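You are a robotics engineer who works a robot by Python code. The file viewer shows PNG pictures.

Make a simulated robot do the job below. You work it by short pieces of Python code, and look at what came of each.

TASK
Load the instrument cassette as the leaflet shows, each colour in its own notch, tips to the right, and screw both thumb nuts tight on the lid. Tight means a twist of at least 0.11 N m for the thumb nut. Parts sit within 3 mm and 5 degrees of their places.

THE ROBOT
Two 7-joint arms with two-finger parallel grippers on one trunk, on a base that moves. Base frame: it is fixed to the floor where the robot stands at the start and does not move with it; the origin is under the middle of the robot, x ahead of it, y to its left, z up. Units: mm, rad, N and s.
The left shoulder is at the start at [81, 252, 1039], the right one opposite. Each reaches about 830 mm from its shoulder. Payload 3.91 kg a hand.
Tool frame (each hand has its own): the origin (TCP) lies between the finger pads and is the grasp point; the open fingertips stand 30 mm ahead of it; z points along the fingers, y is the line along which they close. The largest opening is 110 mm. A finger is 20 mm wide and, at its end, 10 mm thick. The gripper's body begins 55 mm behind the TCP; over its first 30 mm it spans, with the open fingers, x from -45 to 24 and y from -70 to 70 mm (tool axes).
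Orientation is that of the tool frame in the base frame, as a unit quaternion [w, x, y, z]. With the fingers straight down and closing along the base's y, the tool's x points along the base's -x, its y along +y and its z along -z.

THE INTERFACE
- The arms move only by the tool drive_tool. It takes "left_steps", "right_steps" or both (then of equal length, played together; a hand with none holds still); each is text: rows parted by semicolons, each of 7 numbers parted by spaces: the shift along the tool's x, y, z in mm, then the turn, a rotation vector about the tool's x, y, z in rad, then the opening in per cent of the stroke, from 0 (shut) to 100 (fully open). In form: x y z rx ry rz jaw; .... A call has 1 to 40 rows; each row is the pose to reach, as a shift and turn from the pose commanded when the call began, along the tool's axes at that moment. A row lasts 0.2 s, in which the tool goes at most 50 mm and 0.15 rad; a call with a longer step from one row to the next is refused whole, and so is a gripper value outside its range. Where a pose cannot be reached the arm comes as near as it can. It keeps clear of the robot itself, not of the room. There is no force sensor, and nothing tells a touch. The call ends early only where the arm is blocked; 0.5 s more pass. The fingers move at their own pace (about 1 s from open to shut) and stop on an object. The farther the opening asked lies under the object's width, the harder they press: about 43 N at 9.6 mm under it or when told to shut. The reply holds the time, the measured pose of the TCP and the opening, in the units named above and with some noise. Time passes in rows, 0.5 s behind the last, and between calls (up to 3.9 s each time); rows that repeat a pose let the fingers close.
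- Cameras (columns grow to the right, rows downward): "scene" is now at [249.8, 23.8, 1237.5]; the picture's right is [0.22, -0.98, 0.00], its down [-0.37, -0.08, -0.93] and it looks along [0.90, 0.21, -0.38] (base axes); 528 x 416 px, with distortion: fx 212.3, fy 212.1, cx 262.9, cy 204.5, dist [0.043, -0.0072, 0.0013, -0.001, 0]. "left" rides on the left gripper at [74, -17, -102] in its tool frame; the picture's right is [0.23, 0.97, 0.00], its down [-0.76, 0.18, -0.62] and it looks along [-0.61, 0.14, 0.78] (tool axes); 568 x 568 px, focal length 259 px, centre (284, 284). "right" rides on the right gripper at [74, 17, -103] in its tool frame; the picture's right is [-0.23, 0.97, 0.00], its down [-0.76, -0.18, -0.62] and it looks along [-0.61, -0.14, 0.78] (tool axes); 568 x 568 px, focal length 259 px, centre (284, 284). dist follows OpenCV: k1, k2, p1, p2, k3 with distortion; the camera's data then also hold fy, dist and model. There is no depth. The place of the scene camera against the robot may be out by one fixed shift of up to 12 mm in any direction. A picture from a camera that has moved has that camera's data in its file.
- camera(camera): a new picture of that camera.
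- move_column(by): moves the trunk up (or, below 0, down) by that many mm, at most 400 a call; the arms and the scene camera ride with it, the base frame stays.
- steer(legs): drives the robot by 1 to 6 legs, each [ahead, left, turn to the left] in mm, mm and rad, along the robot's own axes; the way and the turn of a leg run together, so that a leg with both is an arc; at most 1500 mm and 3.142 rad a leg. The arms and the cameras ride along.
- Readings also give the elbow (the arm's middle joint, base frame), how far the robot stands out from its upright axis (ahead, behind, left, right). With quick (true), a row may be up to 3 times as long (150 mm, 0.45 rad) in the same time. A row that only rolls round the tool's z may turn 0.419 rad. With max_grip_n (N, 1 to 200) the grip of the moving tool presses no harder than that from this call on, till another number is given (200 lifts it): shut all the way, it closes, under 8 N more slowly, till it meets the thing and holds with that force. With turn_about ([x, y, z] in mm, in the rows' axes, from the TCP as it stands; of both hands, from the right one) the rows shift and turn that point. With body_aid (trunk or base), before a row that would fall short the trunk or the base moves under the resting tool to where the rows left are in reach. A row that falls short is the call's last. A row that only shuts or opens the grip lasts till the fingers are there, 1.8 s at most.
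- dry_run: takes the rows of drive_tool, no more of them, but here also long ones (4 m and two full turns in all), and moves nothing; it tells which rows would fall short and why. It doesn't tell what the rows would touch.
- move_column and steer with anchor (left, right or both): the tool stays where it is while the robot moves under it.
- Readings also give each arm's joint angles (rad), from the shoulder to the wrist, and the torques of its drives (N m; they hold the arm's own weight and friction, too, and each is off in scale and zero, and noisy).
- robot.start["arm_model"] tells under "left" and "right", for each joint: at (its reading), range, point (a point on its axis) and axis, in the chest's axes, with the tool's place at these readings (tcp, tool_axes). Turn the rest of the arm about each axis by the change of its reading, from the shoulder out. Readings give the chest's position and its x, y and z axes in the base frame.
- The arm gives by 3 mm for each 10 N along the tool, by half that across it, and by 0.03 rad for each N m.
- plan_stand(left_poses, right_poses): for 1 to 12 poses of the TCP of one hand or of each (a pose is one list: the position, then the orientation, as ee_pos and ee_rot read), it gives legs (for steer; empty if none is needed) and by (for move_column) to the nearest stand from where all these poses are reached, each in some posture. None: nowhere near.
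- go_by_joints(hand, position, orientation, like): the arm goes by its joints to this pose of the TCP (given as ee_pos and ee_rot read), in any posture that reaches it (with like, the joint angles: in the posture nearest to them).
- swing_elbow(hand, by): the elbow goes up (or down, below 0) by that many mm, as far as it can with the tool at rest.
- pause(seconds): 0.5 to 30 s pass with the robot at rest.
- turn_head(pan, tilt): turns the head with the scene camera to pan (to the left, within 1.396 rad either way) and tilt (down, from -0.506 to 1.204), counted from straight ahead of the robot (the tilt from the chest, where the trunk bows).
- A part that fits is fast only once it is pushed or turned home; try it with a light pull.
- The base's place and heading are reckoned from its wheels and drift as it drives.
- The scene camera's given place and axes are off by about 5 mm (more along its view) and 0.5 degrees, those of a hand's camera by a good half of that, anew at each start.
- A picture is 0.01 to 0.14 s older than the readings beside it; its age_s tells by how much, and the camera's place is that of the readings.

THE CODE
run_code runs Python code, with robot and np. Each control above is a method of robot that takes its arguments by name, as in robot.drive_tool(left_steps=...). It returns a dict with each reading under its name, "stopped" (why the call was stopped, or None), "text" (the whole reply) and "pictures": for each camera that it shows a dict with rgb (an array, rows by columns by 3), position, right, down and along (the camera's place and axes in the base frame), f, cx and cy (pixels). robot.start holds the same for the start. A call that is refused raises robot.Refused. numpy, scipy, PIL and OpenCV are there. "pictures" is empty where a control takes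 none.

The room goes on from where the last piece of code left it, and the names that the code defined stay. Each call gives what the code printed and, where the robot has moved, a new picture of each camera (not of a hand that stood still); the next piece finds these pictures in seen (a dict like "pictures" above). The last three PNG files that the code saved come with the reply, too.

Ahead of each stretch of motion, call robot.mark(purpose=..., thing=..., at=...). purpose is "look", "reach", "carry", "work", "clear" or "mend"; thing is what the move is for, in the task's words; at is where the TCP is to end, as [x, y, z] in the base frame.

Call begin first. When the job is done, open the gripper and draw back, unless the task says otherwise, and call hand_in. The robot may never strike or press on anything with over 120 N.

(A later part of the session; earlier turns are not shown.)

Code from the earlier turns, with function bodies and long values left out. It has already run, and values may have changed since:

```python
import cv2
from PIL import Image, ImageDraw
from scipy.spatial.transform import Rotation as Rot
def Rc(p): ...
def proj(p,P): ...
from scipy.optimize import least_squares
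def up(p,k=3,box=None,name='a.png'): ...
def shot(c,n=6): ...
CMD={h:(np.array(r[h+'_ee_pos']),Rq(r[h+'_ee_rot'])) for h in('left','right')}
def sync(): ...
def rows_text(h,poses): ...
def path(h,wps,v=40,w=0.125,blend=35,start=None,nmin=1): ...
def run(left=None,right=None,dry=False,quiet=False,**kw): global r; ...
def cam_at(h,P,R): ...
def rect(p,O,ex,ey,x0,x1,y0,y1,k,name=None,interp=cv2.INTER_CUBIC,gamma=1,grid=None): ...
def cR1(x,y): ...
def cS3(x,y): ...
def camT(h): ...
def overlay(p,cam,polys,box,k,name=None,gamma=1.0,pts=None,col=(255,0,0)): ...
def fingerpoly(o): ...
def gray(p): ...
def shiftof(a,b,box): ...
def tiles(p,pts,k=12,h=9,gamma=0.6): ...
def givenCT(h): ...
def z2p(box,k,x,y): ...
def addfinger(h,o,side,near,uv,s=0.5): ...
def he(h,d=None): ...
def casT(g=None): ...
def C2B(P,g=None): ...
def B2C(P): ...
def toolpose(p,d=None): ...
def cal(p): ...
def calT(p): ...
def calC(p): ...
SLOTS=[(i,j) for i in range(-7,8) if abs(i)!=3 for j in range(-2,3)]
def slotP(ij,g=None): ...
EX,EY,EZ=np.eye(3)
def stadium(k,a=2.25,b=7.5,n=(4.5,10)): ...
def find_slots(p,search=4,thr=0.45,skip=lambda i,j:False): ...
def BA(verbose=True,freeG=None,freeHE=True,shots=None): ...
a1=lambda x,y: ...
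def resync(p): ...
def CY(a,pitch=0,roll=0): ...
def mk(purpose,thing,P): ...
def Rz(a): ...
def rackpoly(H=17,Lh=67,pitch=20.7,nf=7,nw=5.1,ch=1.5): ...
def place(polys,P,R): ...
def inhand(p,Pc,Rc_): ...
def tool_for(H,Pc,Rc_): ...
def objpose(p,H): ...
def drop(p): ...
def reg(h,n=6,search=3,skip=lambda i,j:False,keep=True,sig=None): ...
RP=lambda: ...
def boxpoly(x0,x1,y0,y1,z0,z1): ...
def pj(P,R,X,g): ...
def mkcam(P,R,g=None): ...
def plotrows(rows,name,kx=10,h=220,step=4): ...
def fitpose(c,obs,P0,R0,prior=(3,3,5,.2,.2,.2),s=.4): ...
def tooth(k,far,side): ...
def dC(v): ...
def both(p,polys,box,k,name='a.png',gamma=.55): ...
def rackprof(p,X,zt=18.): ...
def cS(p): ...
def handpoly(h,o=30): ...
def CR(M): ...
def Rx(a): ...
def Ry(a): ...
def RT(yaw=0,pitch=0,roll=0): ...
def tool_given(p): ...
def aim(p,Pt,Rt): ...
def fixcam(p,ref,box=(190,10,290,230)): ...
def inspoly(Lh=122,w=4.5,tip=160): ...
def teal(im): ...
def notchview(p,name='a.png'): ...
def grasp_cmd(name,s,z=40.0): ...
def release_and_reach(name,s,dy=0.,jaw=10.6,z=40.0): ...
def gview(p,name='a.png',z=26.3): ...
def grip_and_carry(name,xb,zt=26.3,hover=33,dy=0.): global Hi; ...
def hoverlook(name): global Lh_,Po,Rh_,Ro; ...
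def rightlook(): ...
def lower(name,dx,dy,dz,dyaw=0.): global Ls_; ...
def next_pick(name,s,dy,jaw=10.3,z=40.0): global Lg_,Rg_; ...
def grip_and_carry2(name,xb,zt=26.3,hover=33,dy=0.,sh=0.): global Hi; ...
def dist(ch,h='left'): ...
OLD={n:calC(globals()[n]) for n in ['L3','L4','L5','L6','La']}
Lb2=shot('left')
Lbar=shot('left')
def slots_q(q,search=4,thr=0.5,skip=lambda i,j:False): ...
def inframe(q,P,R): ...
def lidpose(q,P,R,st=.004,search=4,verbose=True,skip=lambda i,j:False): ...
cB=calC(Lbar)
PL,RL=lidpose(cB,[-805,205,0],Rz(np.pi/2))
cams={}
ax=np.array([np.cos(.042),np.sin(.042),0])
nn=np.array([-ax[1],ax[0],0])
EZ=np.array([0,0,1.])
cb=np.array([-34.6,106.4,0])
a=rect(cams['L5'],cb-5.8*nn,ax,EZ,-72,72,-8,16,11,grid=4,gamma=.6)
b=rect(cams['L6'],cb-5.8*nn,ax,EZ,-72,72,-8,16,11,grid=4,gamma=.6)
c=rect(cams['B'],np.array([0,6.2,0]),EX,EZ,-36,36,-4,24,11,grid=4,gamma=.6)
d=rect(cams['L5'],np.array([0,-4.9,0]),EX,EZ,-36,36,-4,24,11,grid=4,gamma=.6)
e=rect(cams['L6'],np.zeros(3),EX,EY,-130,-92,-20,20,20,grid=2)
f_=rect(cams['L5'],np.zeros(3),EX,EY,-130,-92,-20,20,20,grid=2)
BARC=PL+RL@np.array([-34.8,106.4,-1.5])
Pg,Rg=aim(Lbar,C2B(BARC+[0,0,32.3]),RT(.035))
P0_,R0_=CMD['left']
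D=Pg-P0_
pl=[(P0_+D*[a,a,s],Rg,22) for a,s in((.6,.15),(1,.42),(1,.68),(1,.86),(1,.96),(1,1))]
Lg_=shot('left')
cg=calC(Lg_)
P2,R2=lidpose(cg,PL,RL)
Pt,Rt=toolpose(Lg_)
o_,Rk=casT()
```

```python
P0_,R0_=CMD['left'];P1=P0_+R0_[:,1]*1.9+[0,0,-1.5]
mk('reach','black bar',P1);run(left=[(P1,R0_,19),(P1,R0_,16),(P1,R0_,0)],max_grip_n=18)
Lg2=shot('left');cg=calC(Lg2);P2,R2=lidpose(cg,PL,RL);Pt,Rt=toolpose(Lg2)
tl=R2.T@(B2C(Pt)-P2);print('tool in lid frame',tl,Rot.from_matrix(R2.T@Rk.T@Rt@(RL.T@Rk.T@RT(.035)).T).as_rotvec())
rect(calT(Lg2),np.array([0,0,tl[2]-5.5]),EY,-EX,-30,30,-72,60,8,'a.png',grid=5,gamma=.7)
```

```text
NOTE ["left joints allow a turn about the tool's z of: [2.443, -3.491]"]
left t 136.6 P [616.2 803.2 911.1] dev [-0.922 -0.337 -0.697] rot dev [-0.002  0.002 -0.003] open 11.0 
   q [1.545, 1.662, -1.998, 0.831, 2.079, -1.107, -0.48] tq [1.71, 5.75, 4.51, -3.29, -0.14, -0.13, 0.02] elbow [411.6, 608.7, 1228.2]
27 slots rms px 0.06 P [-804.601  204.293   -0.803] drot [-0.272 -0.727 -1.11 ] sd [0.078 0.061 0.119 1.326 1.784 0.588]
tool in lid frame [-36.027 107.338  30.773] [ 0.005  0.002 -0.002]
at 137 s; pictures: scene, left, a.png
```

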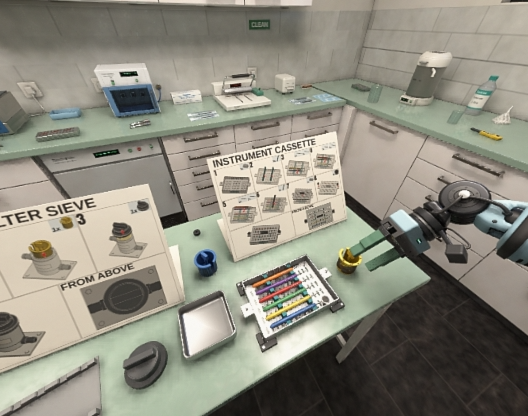

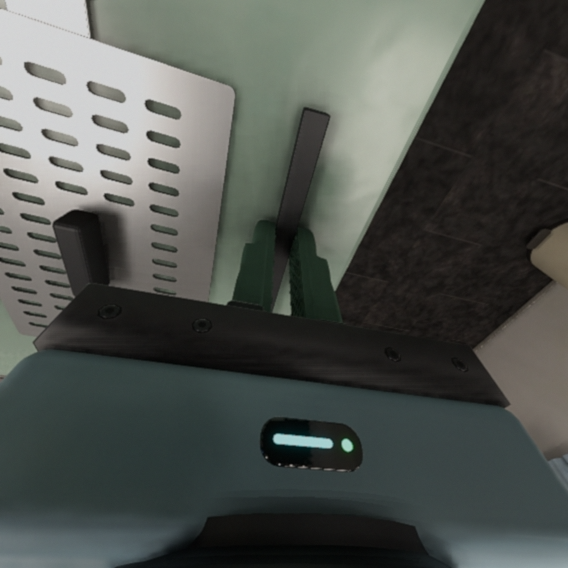

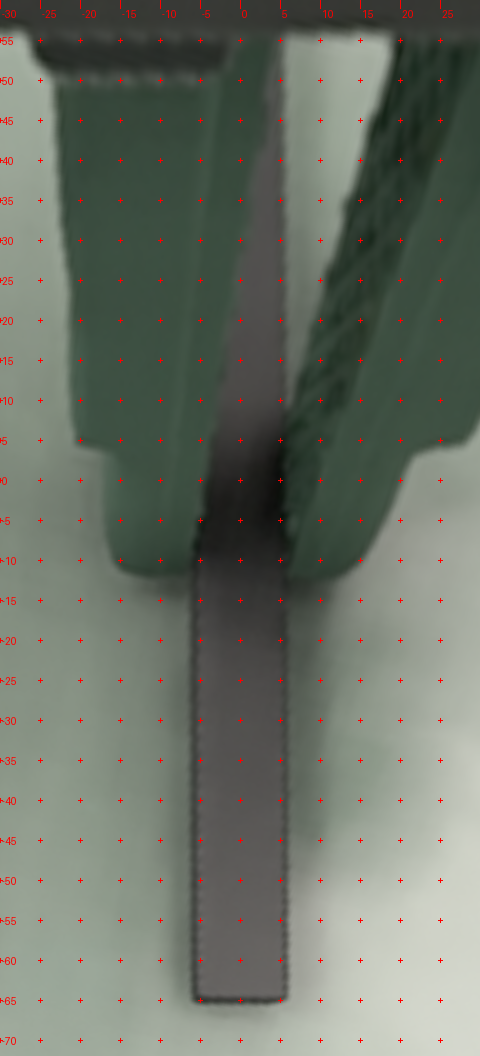

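```python
HB=(np.array([-0.9,-0.2,32.3]),(casT()[1].T@RT(0)).T)   # bar bottom centre in the tool, bar axes = cassette axes at yaw 0
Pp,Rp=tool_for(HB,[0,0.65,30.],np.eye(3));print(B2C(Pp))
P0_,R0_=CMD['left'];st=(P0_+[0,0,6],R0_,0)
pl=[st]+path('left',[(P0_+dC([3,-2,55]),R0_,0),(C2B([-850,135,150]),RT(.02),0),(C2B([-700,82,168]),RT(0),0),(C2B([-450,74,168]),RT(0),0),(C2B([-240,50,150]),RT(0),0),(Pp+dC([-50,8,52]),Rp,0),(Pp+[0,0,22],Rp,0),(Pp+[0,0,4],Rp,0)],v=44,w=.14,start=st,blend=36)+[(Pp+[0,0,1],Rp,0),(Pp,Rp,0)]
print(len(pl),robot.dry_run(left_steps=rows_text('left',pl))['text'])
mk('carry','black bar into the middle guides',Pp);run(left=pl)
Lh_=reg('left',search=4,sig=(1.5,.003),keep=False);Po,Ro=objpose(Lh_,HB);print('bar',Po,Rot.from_matrix(Ro).as_rotvec())
rect(calT(Lh_),np.array([0,0,25.3]),EY,-EX,-30,30,-80,60,8,'a.png',grid=5,gamma=.7)
```

```text
[-0.2  -0.25 62.3 ]
29 every row is in reach
NOTE ["left joints allow a turn about the tool's z of: [4.887, -1.222]"]
left t 142.7 P [ 593.1 -125.5  944.4] dev [ 1.565 -1.871  0.645] rot dev [0.    0.    0.001] open 10.9 
   q [1.515, 0.047, -1.555, 1.539, 1.288, -1.564, 1.936] tq [15.4, -1.99, 8.19, 2.16, -0.2, 0.06, 0.01] elbow [628.3, 182.3, 1146.7]
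reg left 11 slots rms 0.17 corr [-1.151  0.252 -0.416] [ 0.095  0.019 -1.049] tool [ 1.375  0.219 62.179] vs cmd [ 1.575  0.469 -0.121] [0.652 0.174 0.43 ]
bar [ 1.569  1.14  29.88 ] [0.001 0.    0.   ]
at 143 s; pictures: scene, left, a.png
```

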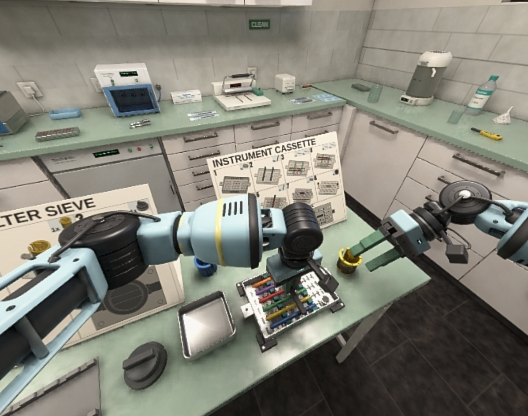

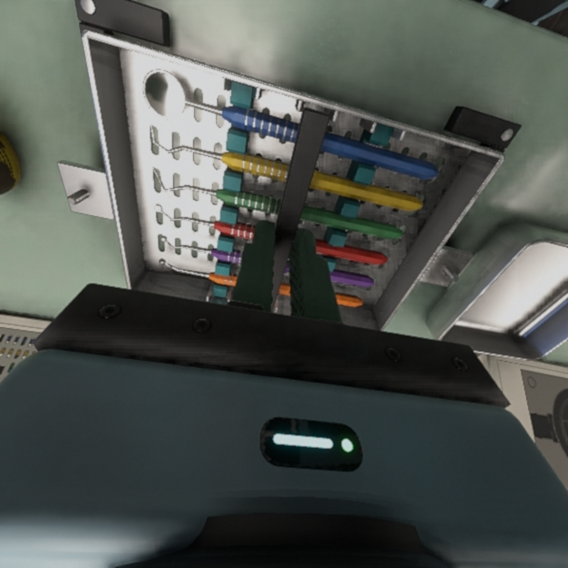

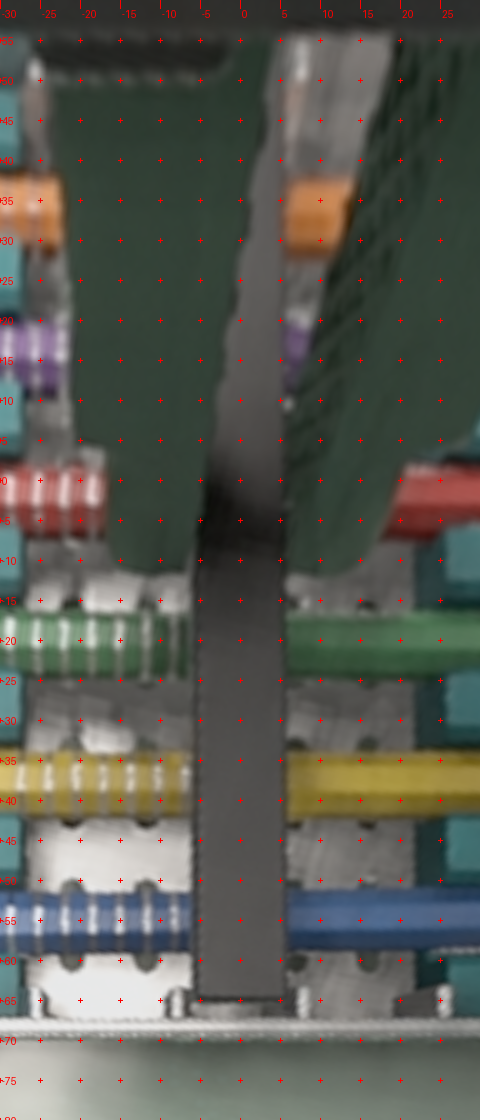

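```python
cL_=calC(Lh_)
a=rect(cL_,np.array([0,0,24.3]),EX,EY,-50,50,-76,-52,14,grid=5,gamma=.8)
b=rect(cL_,np.array([0,0,36.9]),EX,EY,-50,50,-76,-52,14,grid=5,gamma=.8)
Image.fromarray(np.vstack([a,b])).save('a.png')
Rh_=shot('right');Rh_['sig']=(2,.004);up(Rh_,5,(190,30,400,300),'b.png')
rect(cL_,np.array([0,0,37.]),EX,EY,-135,135,-76,40,6,'c.png',grid=10,gamma=.8)
```

```text
at 143 s; pictures: a.png, b.png, c.png
```

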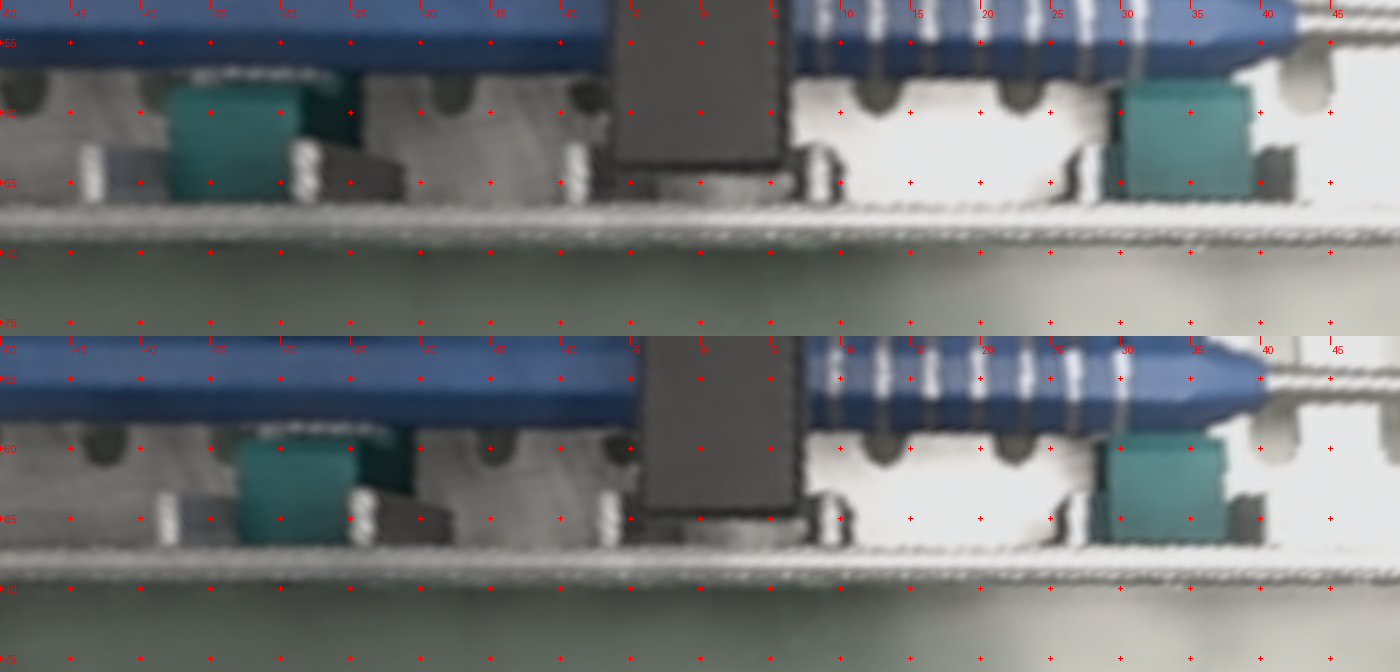

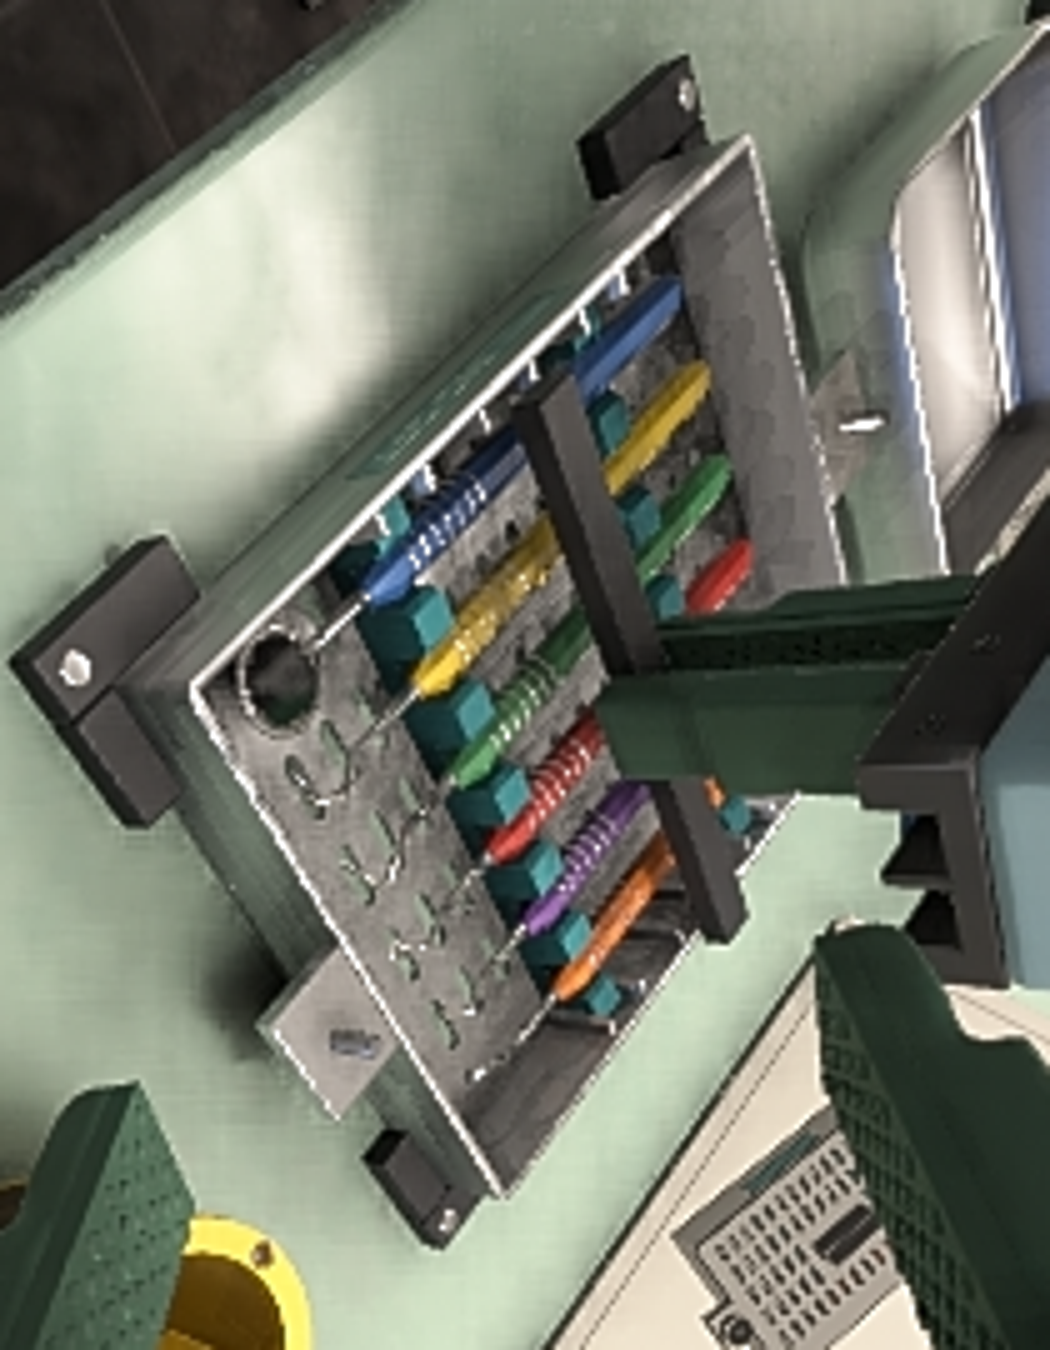

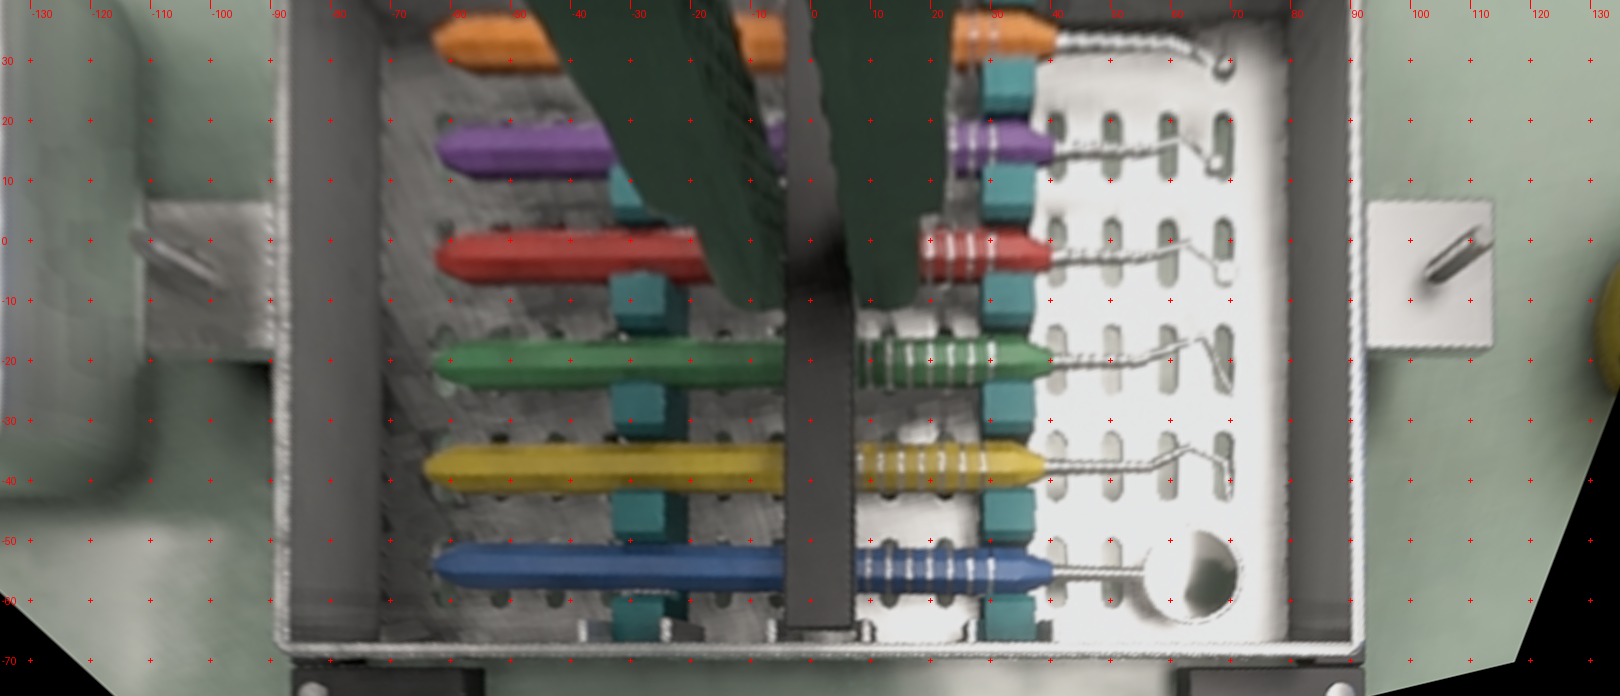

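```python
P0_,R0_=CMD['left']
pl=[(P0_+dC([-1.2*a,-.2*a,-dz]),R0_,0) for a,dz in((.9,1.5),(1,3.5),(1,5.5),(1,7.5))]
mk('carry','black bar into the middle guides',pl[-1][0]);run(left=pl)
Ls_=reg('left',search=3,sig=(1.5,.003),keep=False);Po,Ro=objpose(Ls_,HB);print('bar',Po,Rot.from_matrix(Ro).as_rotvec())
cL_=calC(Ls_);a=rect(cL_,np.array([0,0,24.3]),EX,EY,-50,50,-76,-52,14,grid=5,gamma=.8);b=rect(cL_,np.array([0,0,Po[2]+7]),EX,EY,-50,50,-76,-52,14,grid=5,gamma=.8)
Image.fromarray(np.vstack([a,b])).save('a.png');Rh_=shot('right');up(Rh_,5,(190,30,400,300),'b.png')
```

```text
NOTE ["left joints allow a turn about the tool's z of: [4.887, -1.396]"]
left t 143.9 P [ 591.7 -122.4  934.8] dev [ 0.551  0.075 -1.455] rot dev [0.    0.    0.001] open 10.9 
   q [1.501, 0.049, -1.566, 1.539, 1.274, -1.553, 1.936] tq [15.71, -2.36, 8.41, 2.54, -0.15, 0.01, 0.04] elbow [627.4, 181.1, 1137.5]
reg left 13 slots rms 0.28 corr [-0.666 -0.81  -0.008] [-0.481 -0.254  0.62 ] tool [-0.217 -0.807 53.247] vs cmd [ 1.183 -0.357 -1.553] [0.189 0.01  1.235]
bar [-0.019  0.099 20.947] [0.    0.    0.001]
at 144 s; pictures: scene, left, a.png, b.png
```

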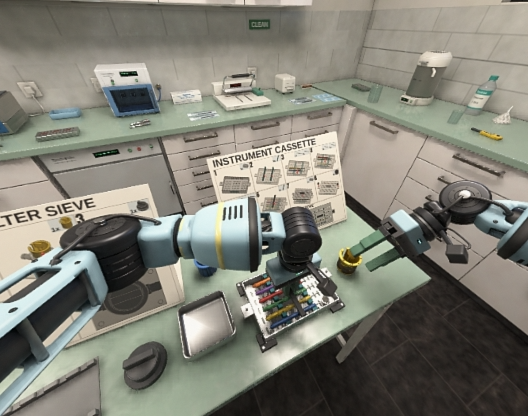

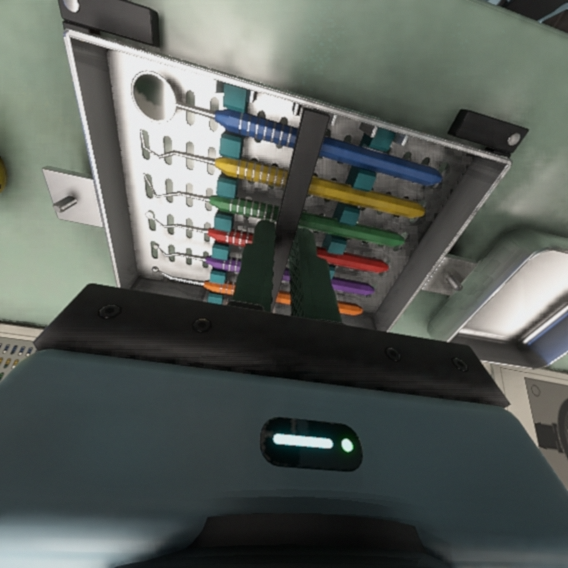

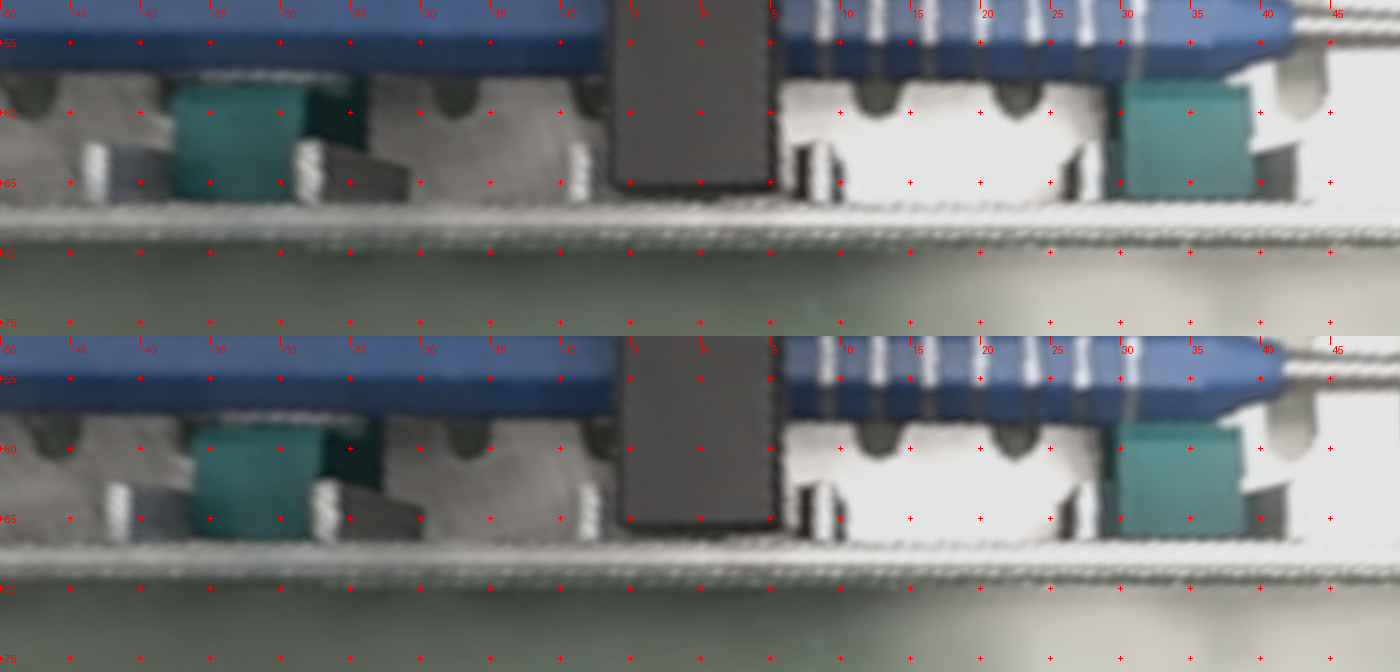

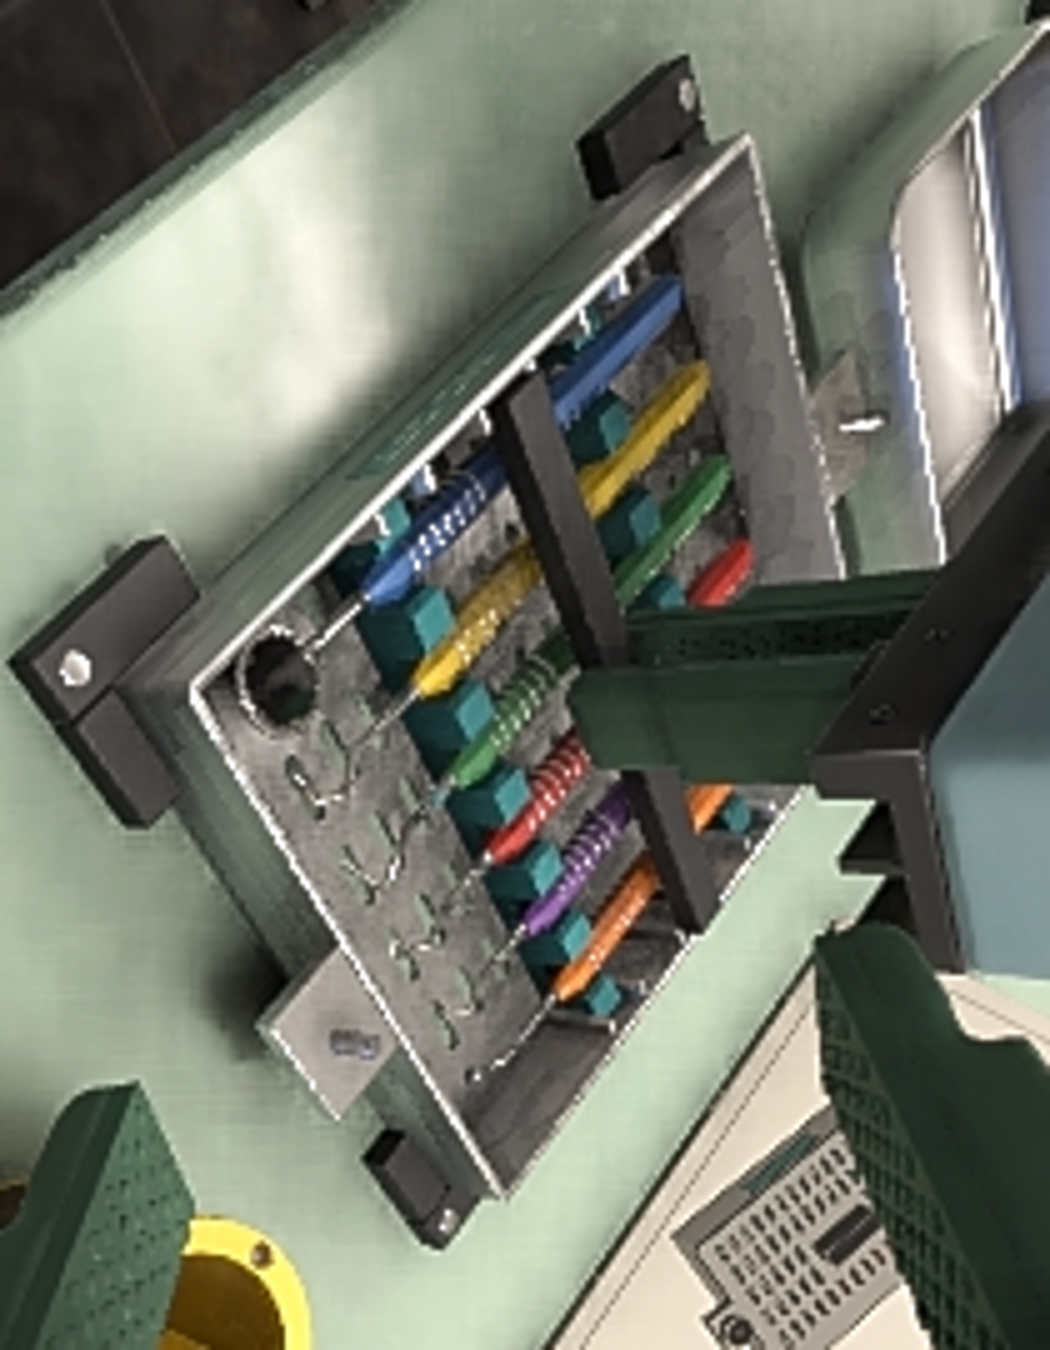

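```python
P0_,R0_=CMD['left']
pl=[(P0_+dC([0,.4*a,-dz]),R0_,0) for a,dz in((.7,2.2),(1,4.4),(1,5.8))]
mk('carry','black bar into the middle guides',pl[-1][0]);run(left=pl)
Ls_=reg('left',search=3,sig=(1.5,.003),keep=False);Po,Ro=objpose(Ls_,HB);print('bar',Po,Rot.from_matrix(Ro).as_rotvec())
Rh_=shot('right');up(Rh_,5,(190,30,400,300),'b.png');rect(calT(Ls_),np.array([0,0,25.3]),EY,-EX,-30,30,-80,60,8,'a.png',grid=5,gamma=.7)
```

```text
NOTE ["left joints allow a turn about the tool's z of: [4.887, -1.396]"]
left t 144.8 P [ 591.9 -123.8  931.2] dev [ 0.356 -1.388  0.745] rot dev [ 0.     0.    -0.001] open 10.9 
   q [1.51, 0.049, -1.587, 1.534, 1.283, -1.532, 1.936] tq [14.6, -1.37, 7.68, 1.97, -0.17, 0.13, -0.02] elbow [628.4, 183.7, 1138.3]
reg left 13 slots rms 0.38 corr [-1.104  0.03  -0.445] [-0.324 -0.684  0.501] tool [-0.033 -0.621 48.844] vs cmd [ 1.367 -0.571 -0.156] [-0.239  0.018  0.537]
bar [ 0.166  0.271 16.544] [-0.     0.     0.001]
at 145 s; pictures: scene, left, b.png, a.png
```

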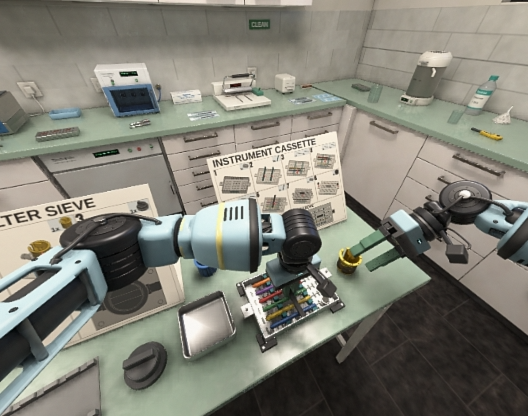

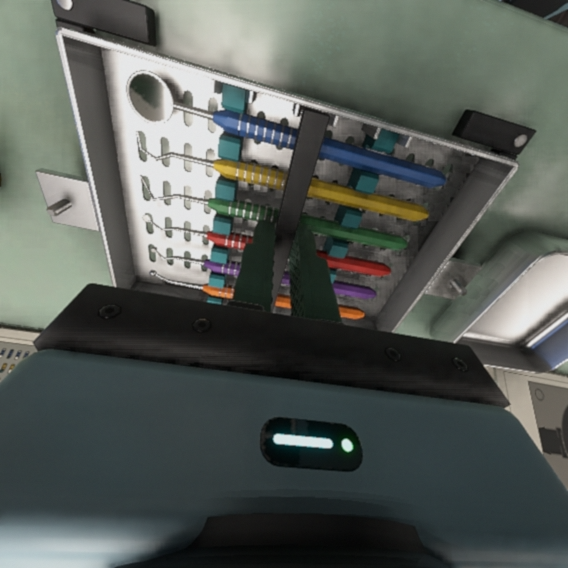

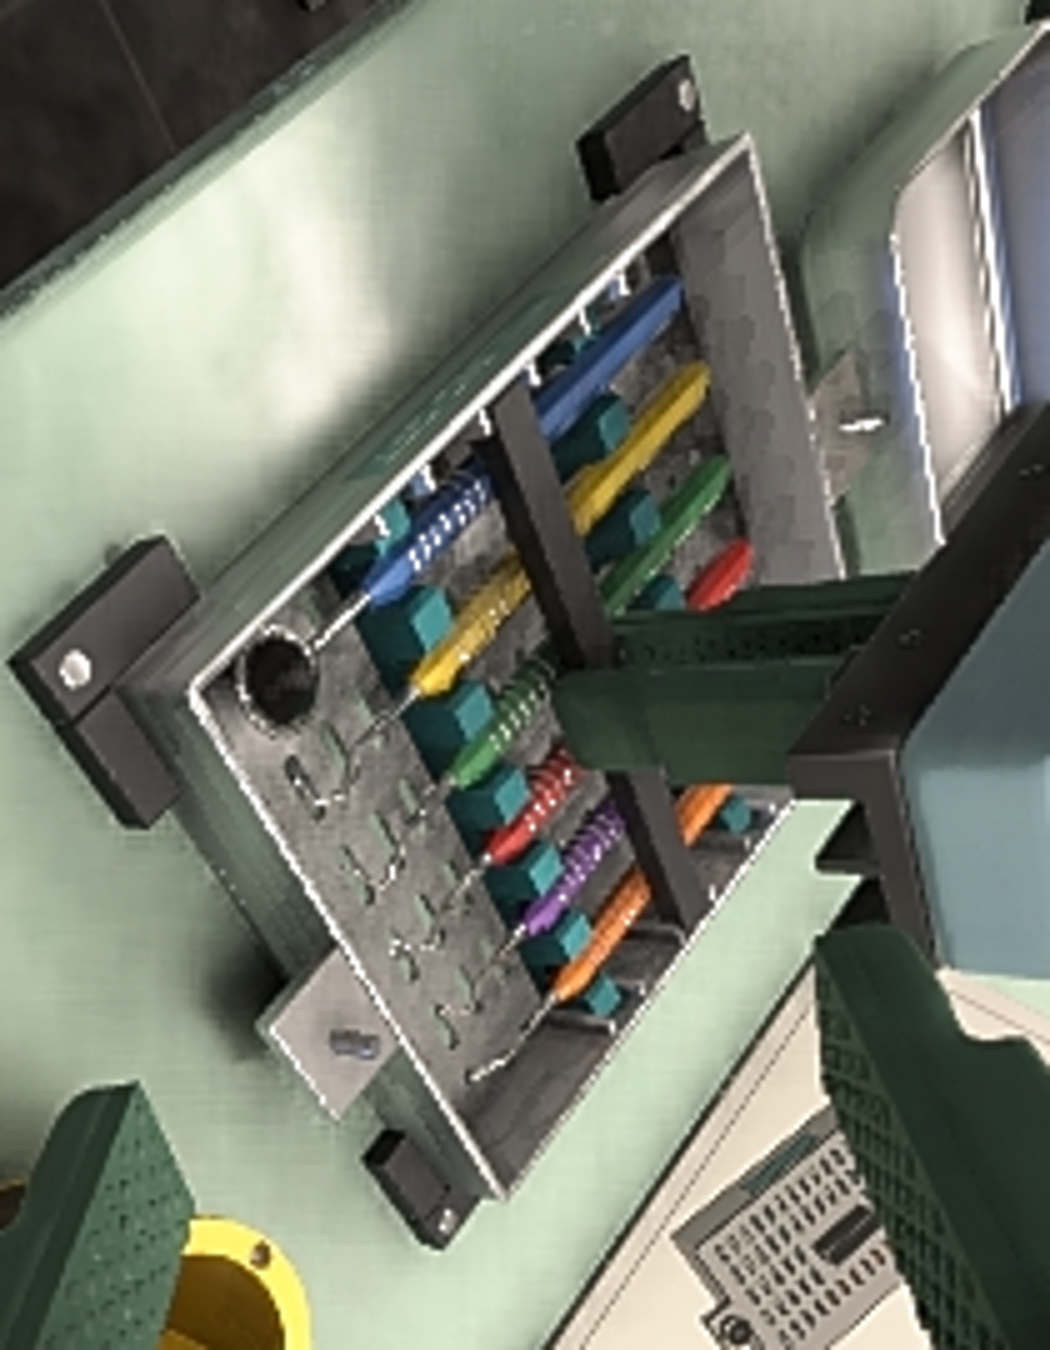

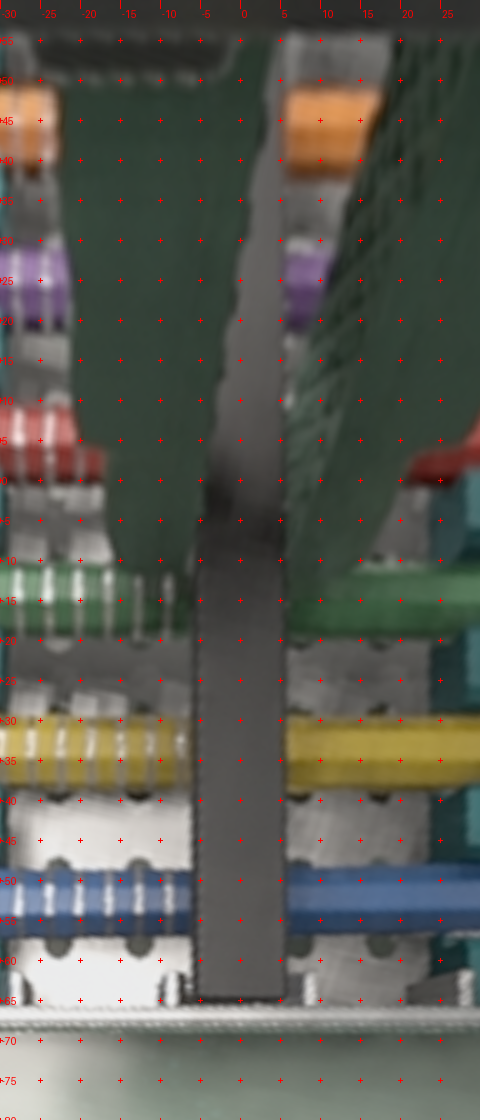

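```python
P0_,R0_=CMD['left'];j=17
rel=[(P0_,R0_,j),(P0_+[0,0,5],R0_,j),(P0_+[0,0,18],R0_,j+4)]
Xg=PL+RL@np.array([0,.45,34.3])-np.array([.3,-1.1,.2]);Pg=C2B(Xg);Rg=RT(-.006);print(Xg)
wp=[(P0_+dC([-40,6,75]),RT(0),25),(C2B([-240,50,152]),RT(0),25),(C2B([-450,76,162]),RT(0),25),(C2B([-690,90,162]),RT(0),25),(Pg+dC([22,-28,95]),Rg,25),(Pg+[0,0,42],Rg,25),(Pg+[0,0,16],Rg,25)]
pl=rel+path('left',wp,v=44,w=.14,start=rel[-1],blend=36)+[(Pg+[0,0,7],Rg,25),(Pg+[0,0,2],Rg,25),(Pg,Rg,25)]
print(len(pl),robot.dry_run(left_steps=rows_text('left',pl))['text'])
mk('reach','lid',Pg);run(left=pl)
Lg_=shot('left');cg=calC(Lg_);P2,R2=lidpose(cg,PL,RL);Pt,Rt=toolpose(Lg_)
print('tool in lid frame',R2.T@(B2C(Pt)-P2),Rot.from_matrix(R2.T@Rk.T@Rt@(Rk.T@RT(-np.pi/2)).T).as_rotvec())
Rbar=shot('right',12);up(Rbar,5,(190,30,400,300),'b.png')
```

```text
[-805.423  205.427   33.738]
30 every row is in reach
NOTE ["left joints allow a turn about the tool's z of: [2.793, -2.967]"]
left t 151.4 P [670.4 704.2 914.8] dev [ 1.9    0.324 -0.393] rot dev [0.002 0.    0.005] open 27.1 
   q [1.447, 1.689, -1.738, 1.22, 1.805, -1.105, -0.087] tq [3.2, 7.44, 6.8, -1.53, -0.08, -0.01, -0.03] elbow [411.6, 607.4, 1235.7]
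36 slots rms px 0.06 P [-803.814  206.202   -0.731] drot [-0.809 -0.124  0.841] sd [0.032 0.024 0.078 1.511 1.911 0.489]
tool in lid frame [ 2.005  1.737 33.177] [ 0.003 -0.002  0.005]
at 151 s; pictures: scene, left, b.png
```

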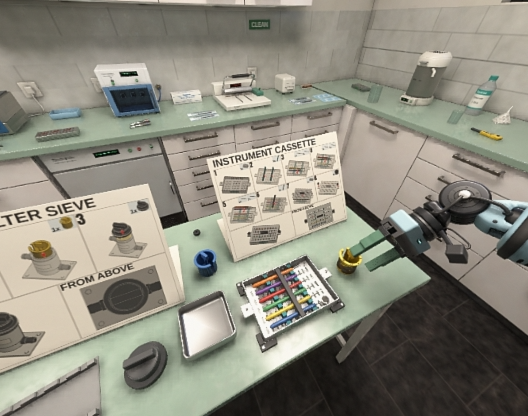

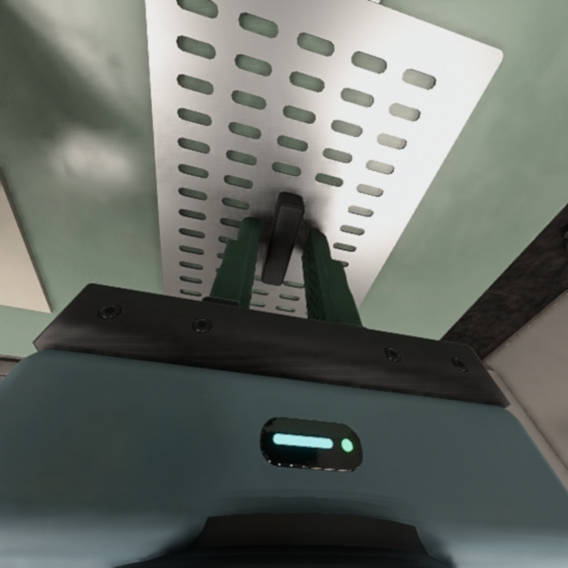

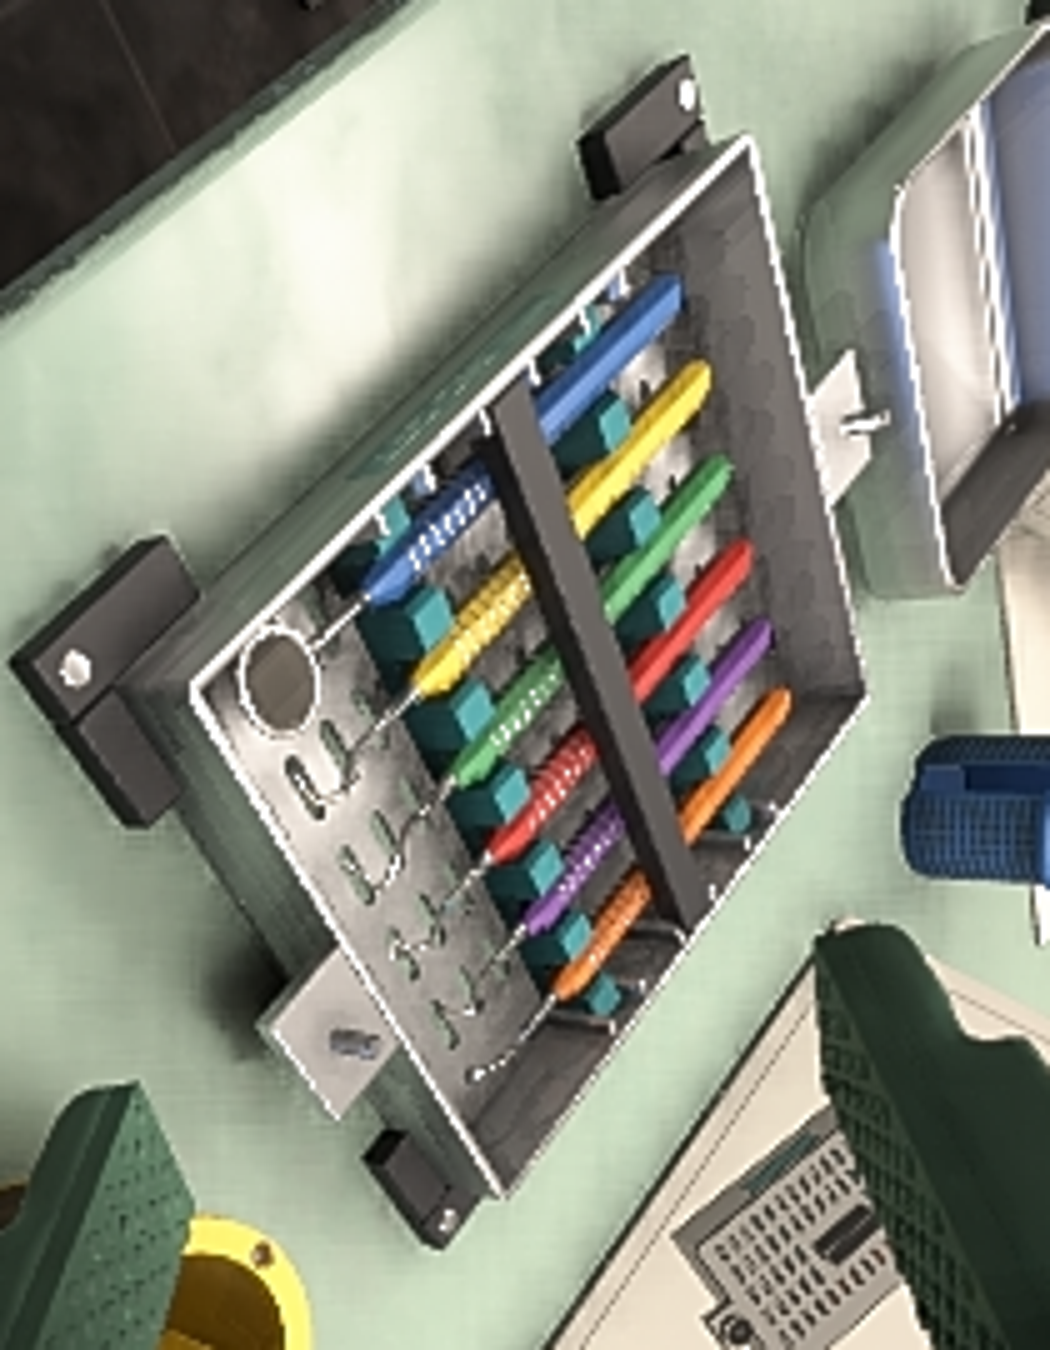

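```python
Sx=shot('scene',24)
nrm=np.array([0,.64,1.]);nrm/=np.linalg.norm(nrm)
a=rect(cS(Sx),np.array([0,145,0.]),EX,nrm,-100,340,0,320,3.6)
Image.fromarray(a).save('a.png')
ims=[]
for c in (OLD['La'],calC(Lb2),calC(Lh_),calC(Ls_)):
    ims.append(np.vstack([rect(c,np.array([0,0,z]),EX,EY,-123,-103,-10,10,14,grid=2) for z in(24.3,37)]))
for c in (calC(Lh_),calC(Ls_)):
    ims.append(np.vstack([rect(c,np.array([0,0,z]),EX,EY,103,123,-10,10,14,grid=2) for z in(24.3,37)]))
Image.fromarray(np.hstack(ims)).save('b.png');print([c['position'] for c in (OLD['La'],calC(Lb2),calC(Lh_),calC(Ls_))])
b=rect(OLD['La'],np.array([0,145,0.]),EX,nrm,-100,200,0,240,5);Image.fromarray(b).save('c.png')
```

```text
[array([-87.486,  -1.423, 216.476]), array([-112.102,  -16.381,  217.547]), array([ 17.868, -72.142, 167.349]), array([ 16.451, -72.886, 154.081])]
at 151 s; pictures: a.png, b.png, c.png
```

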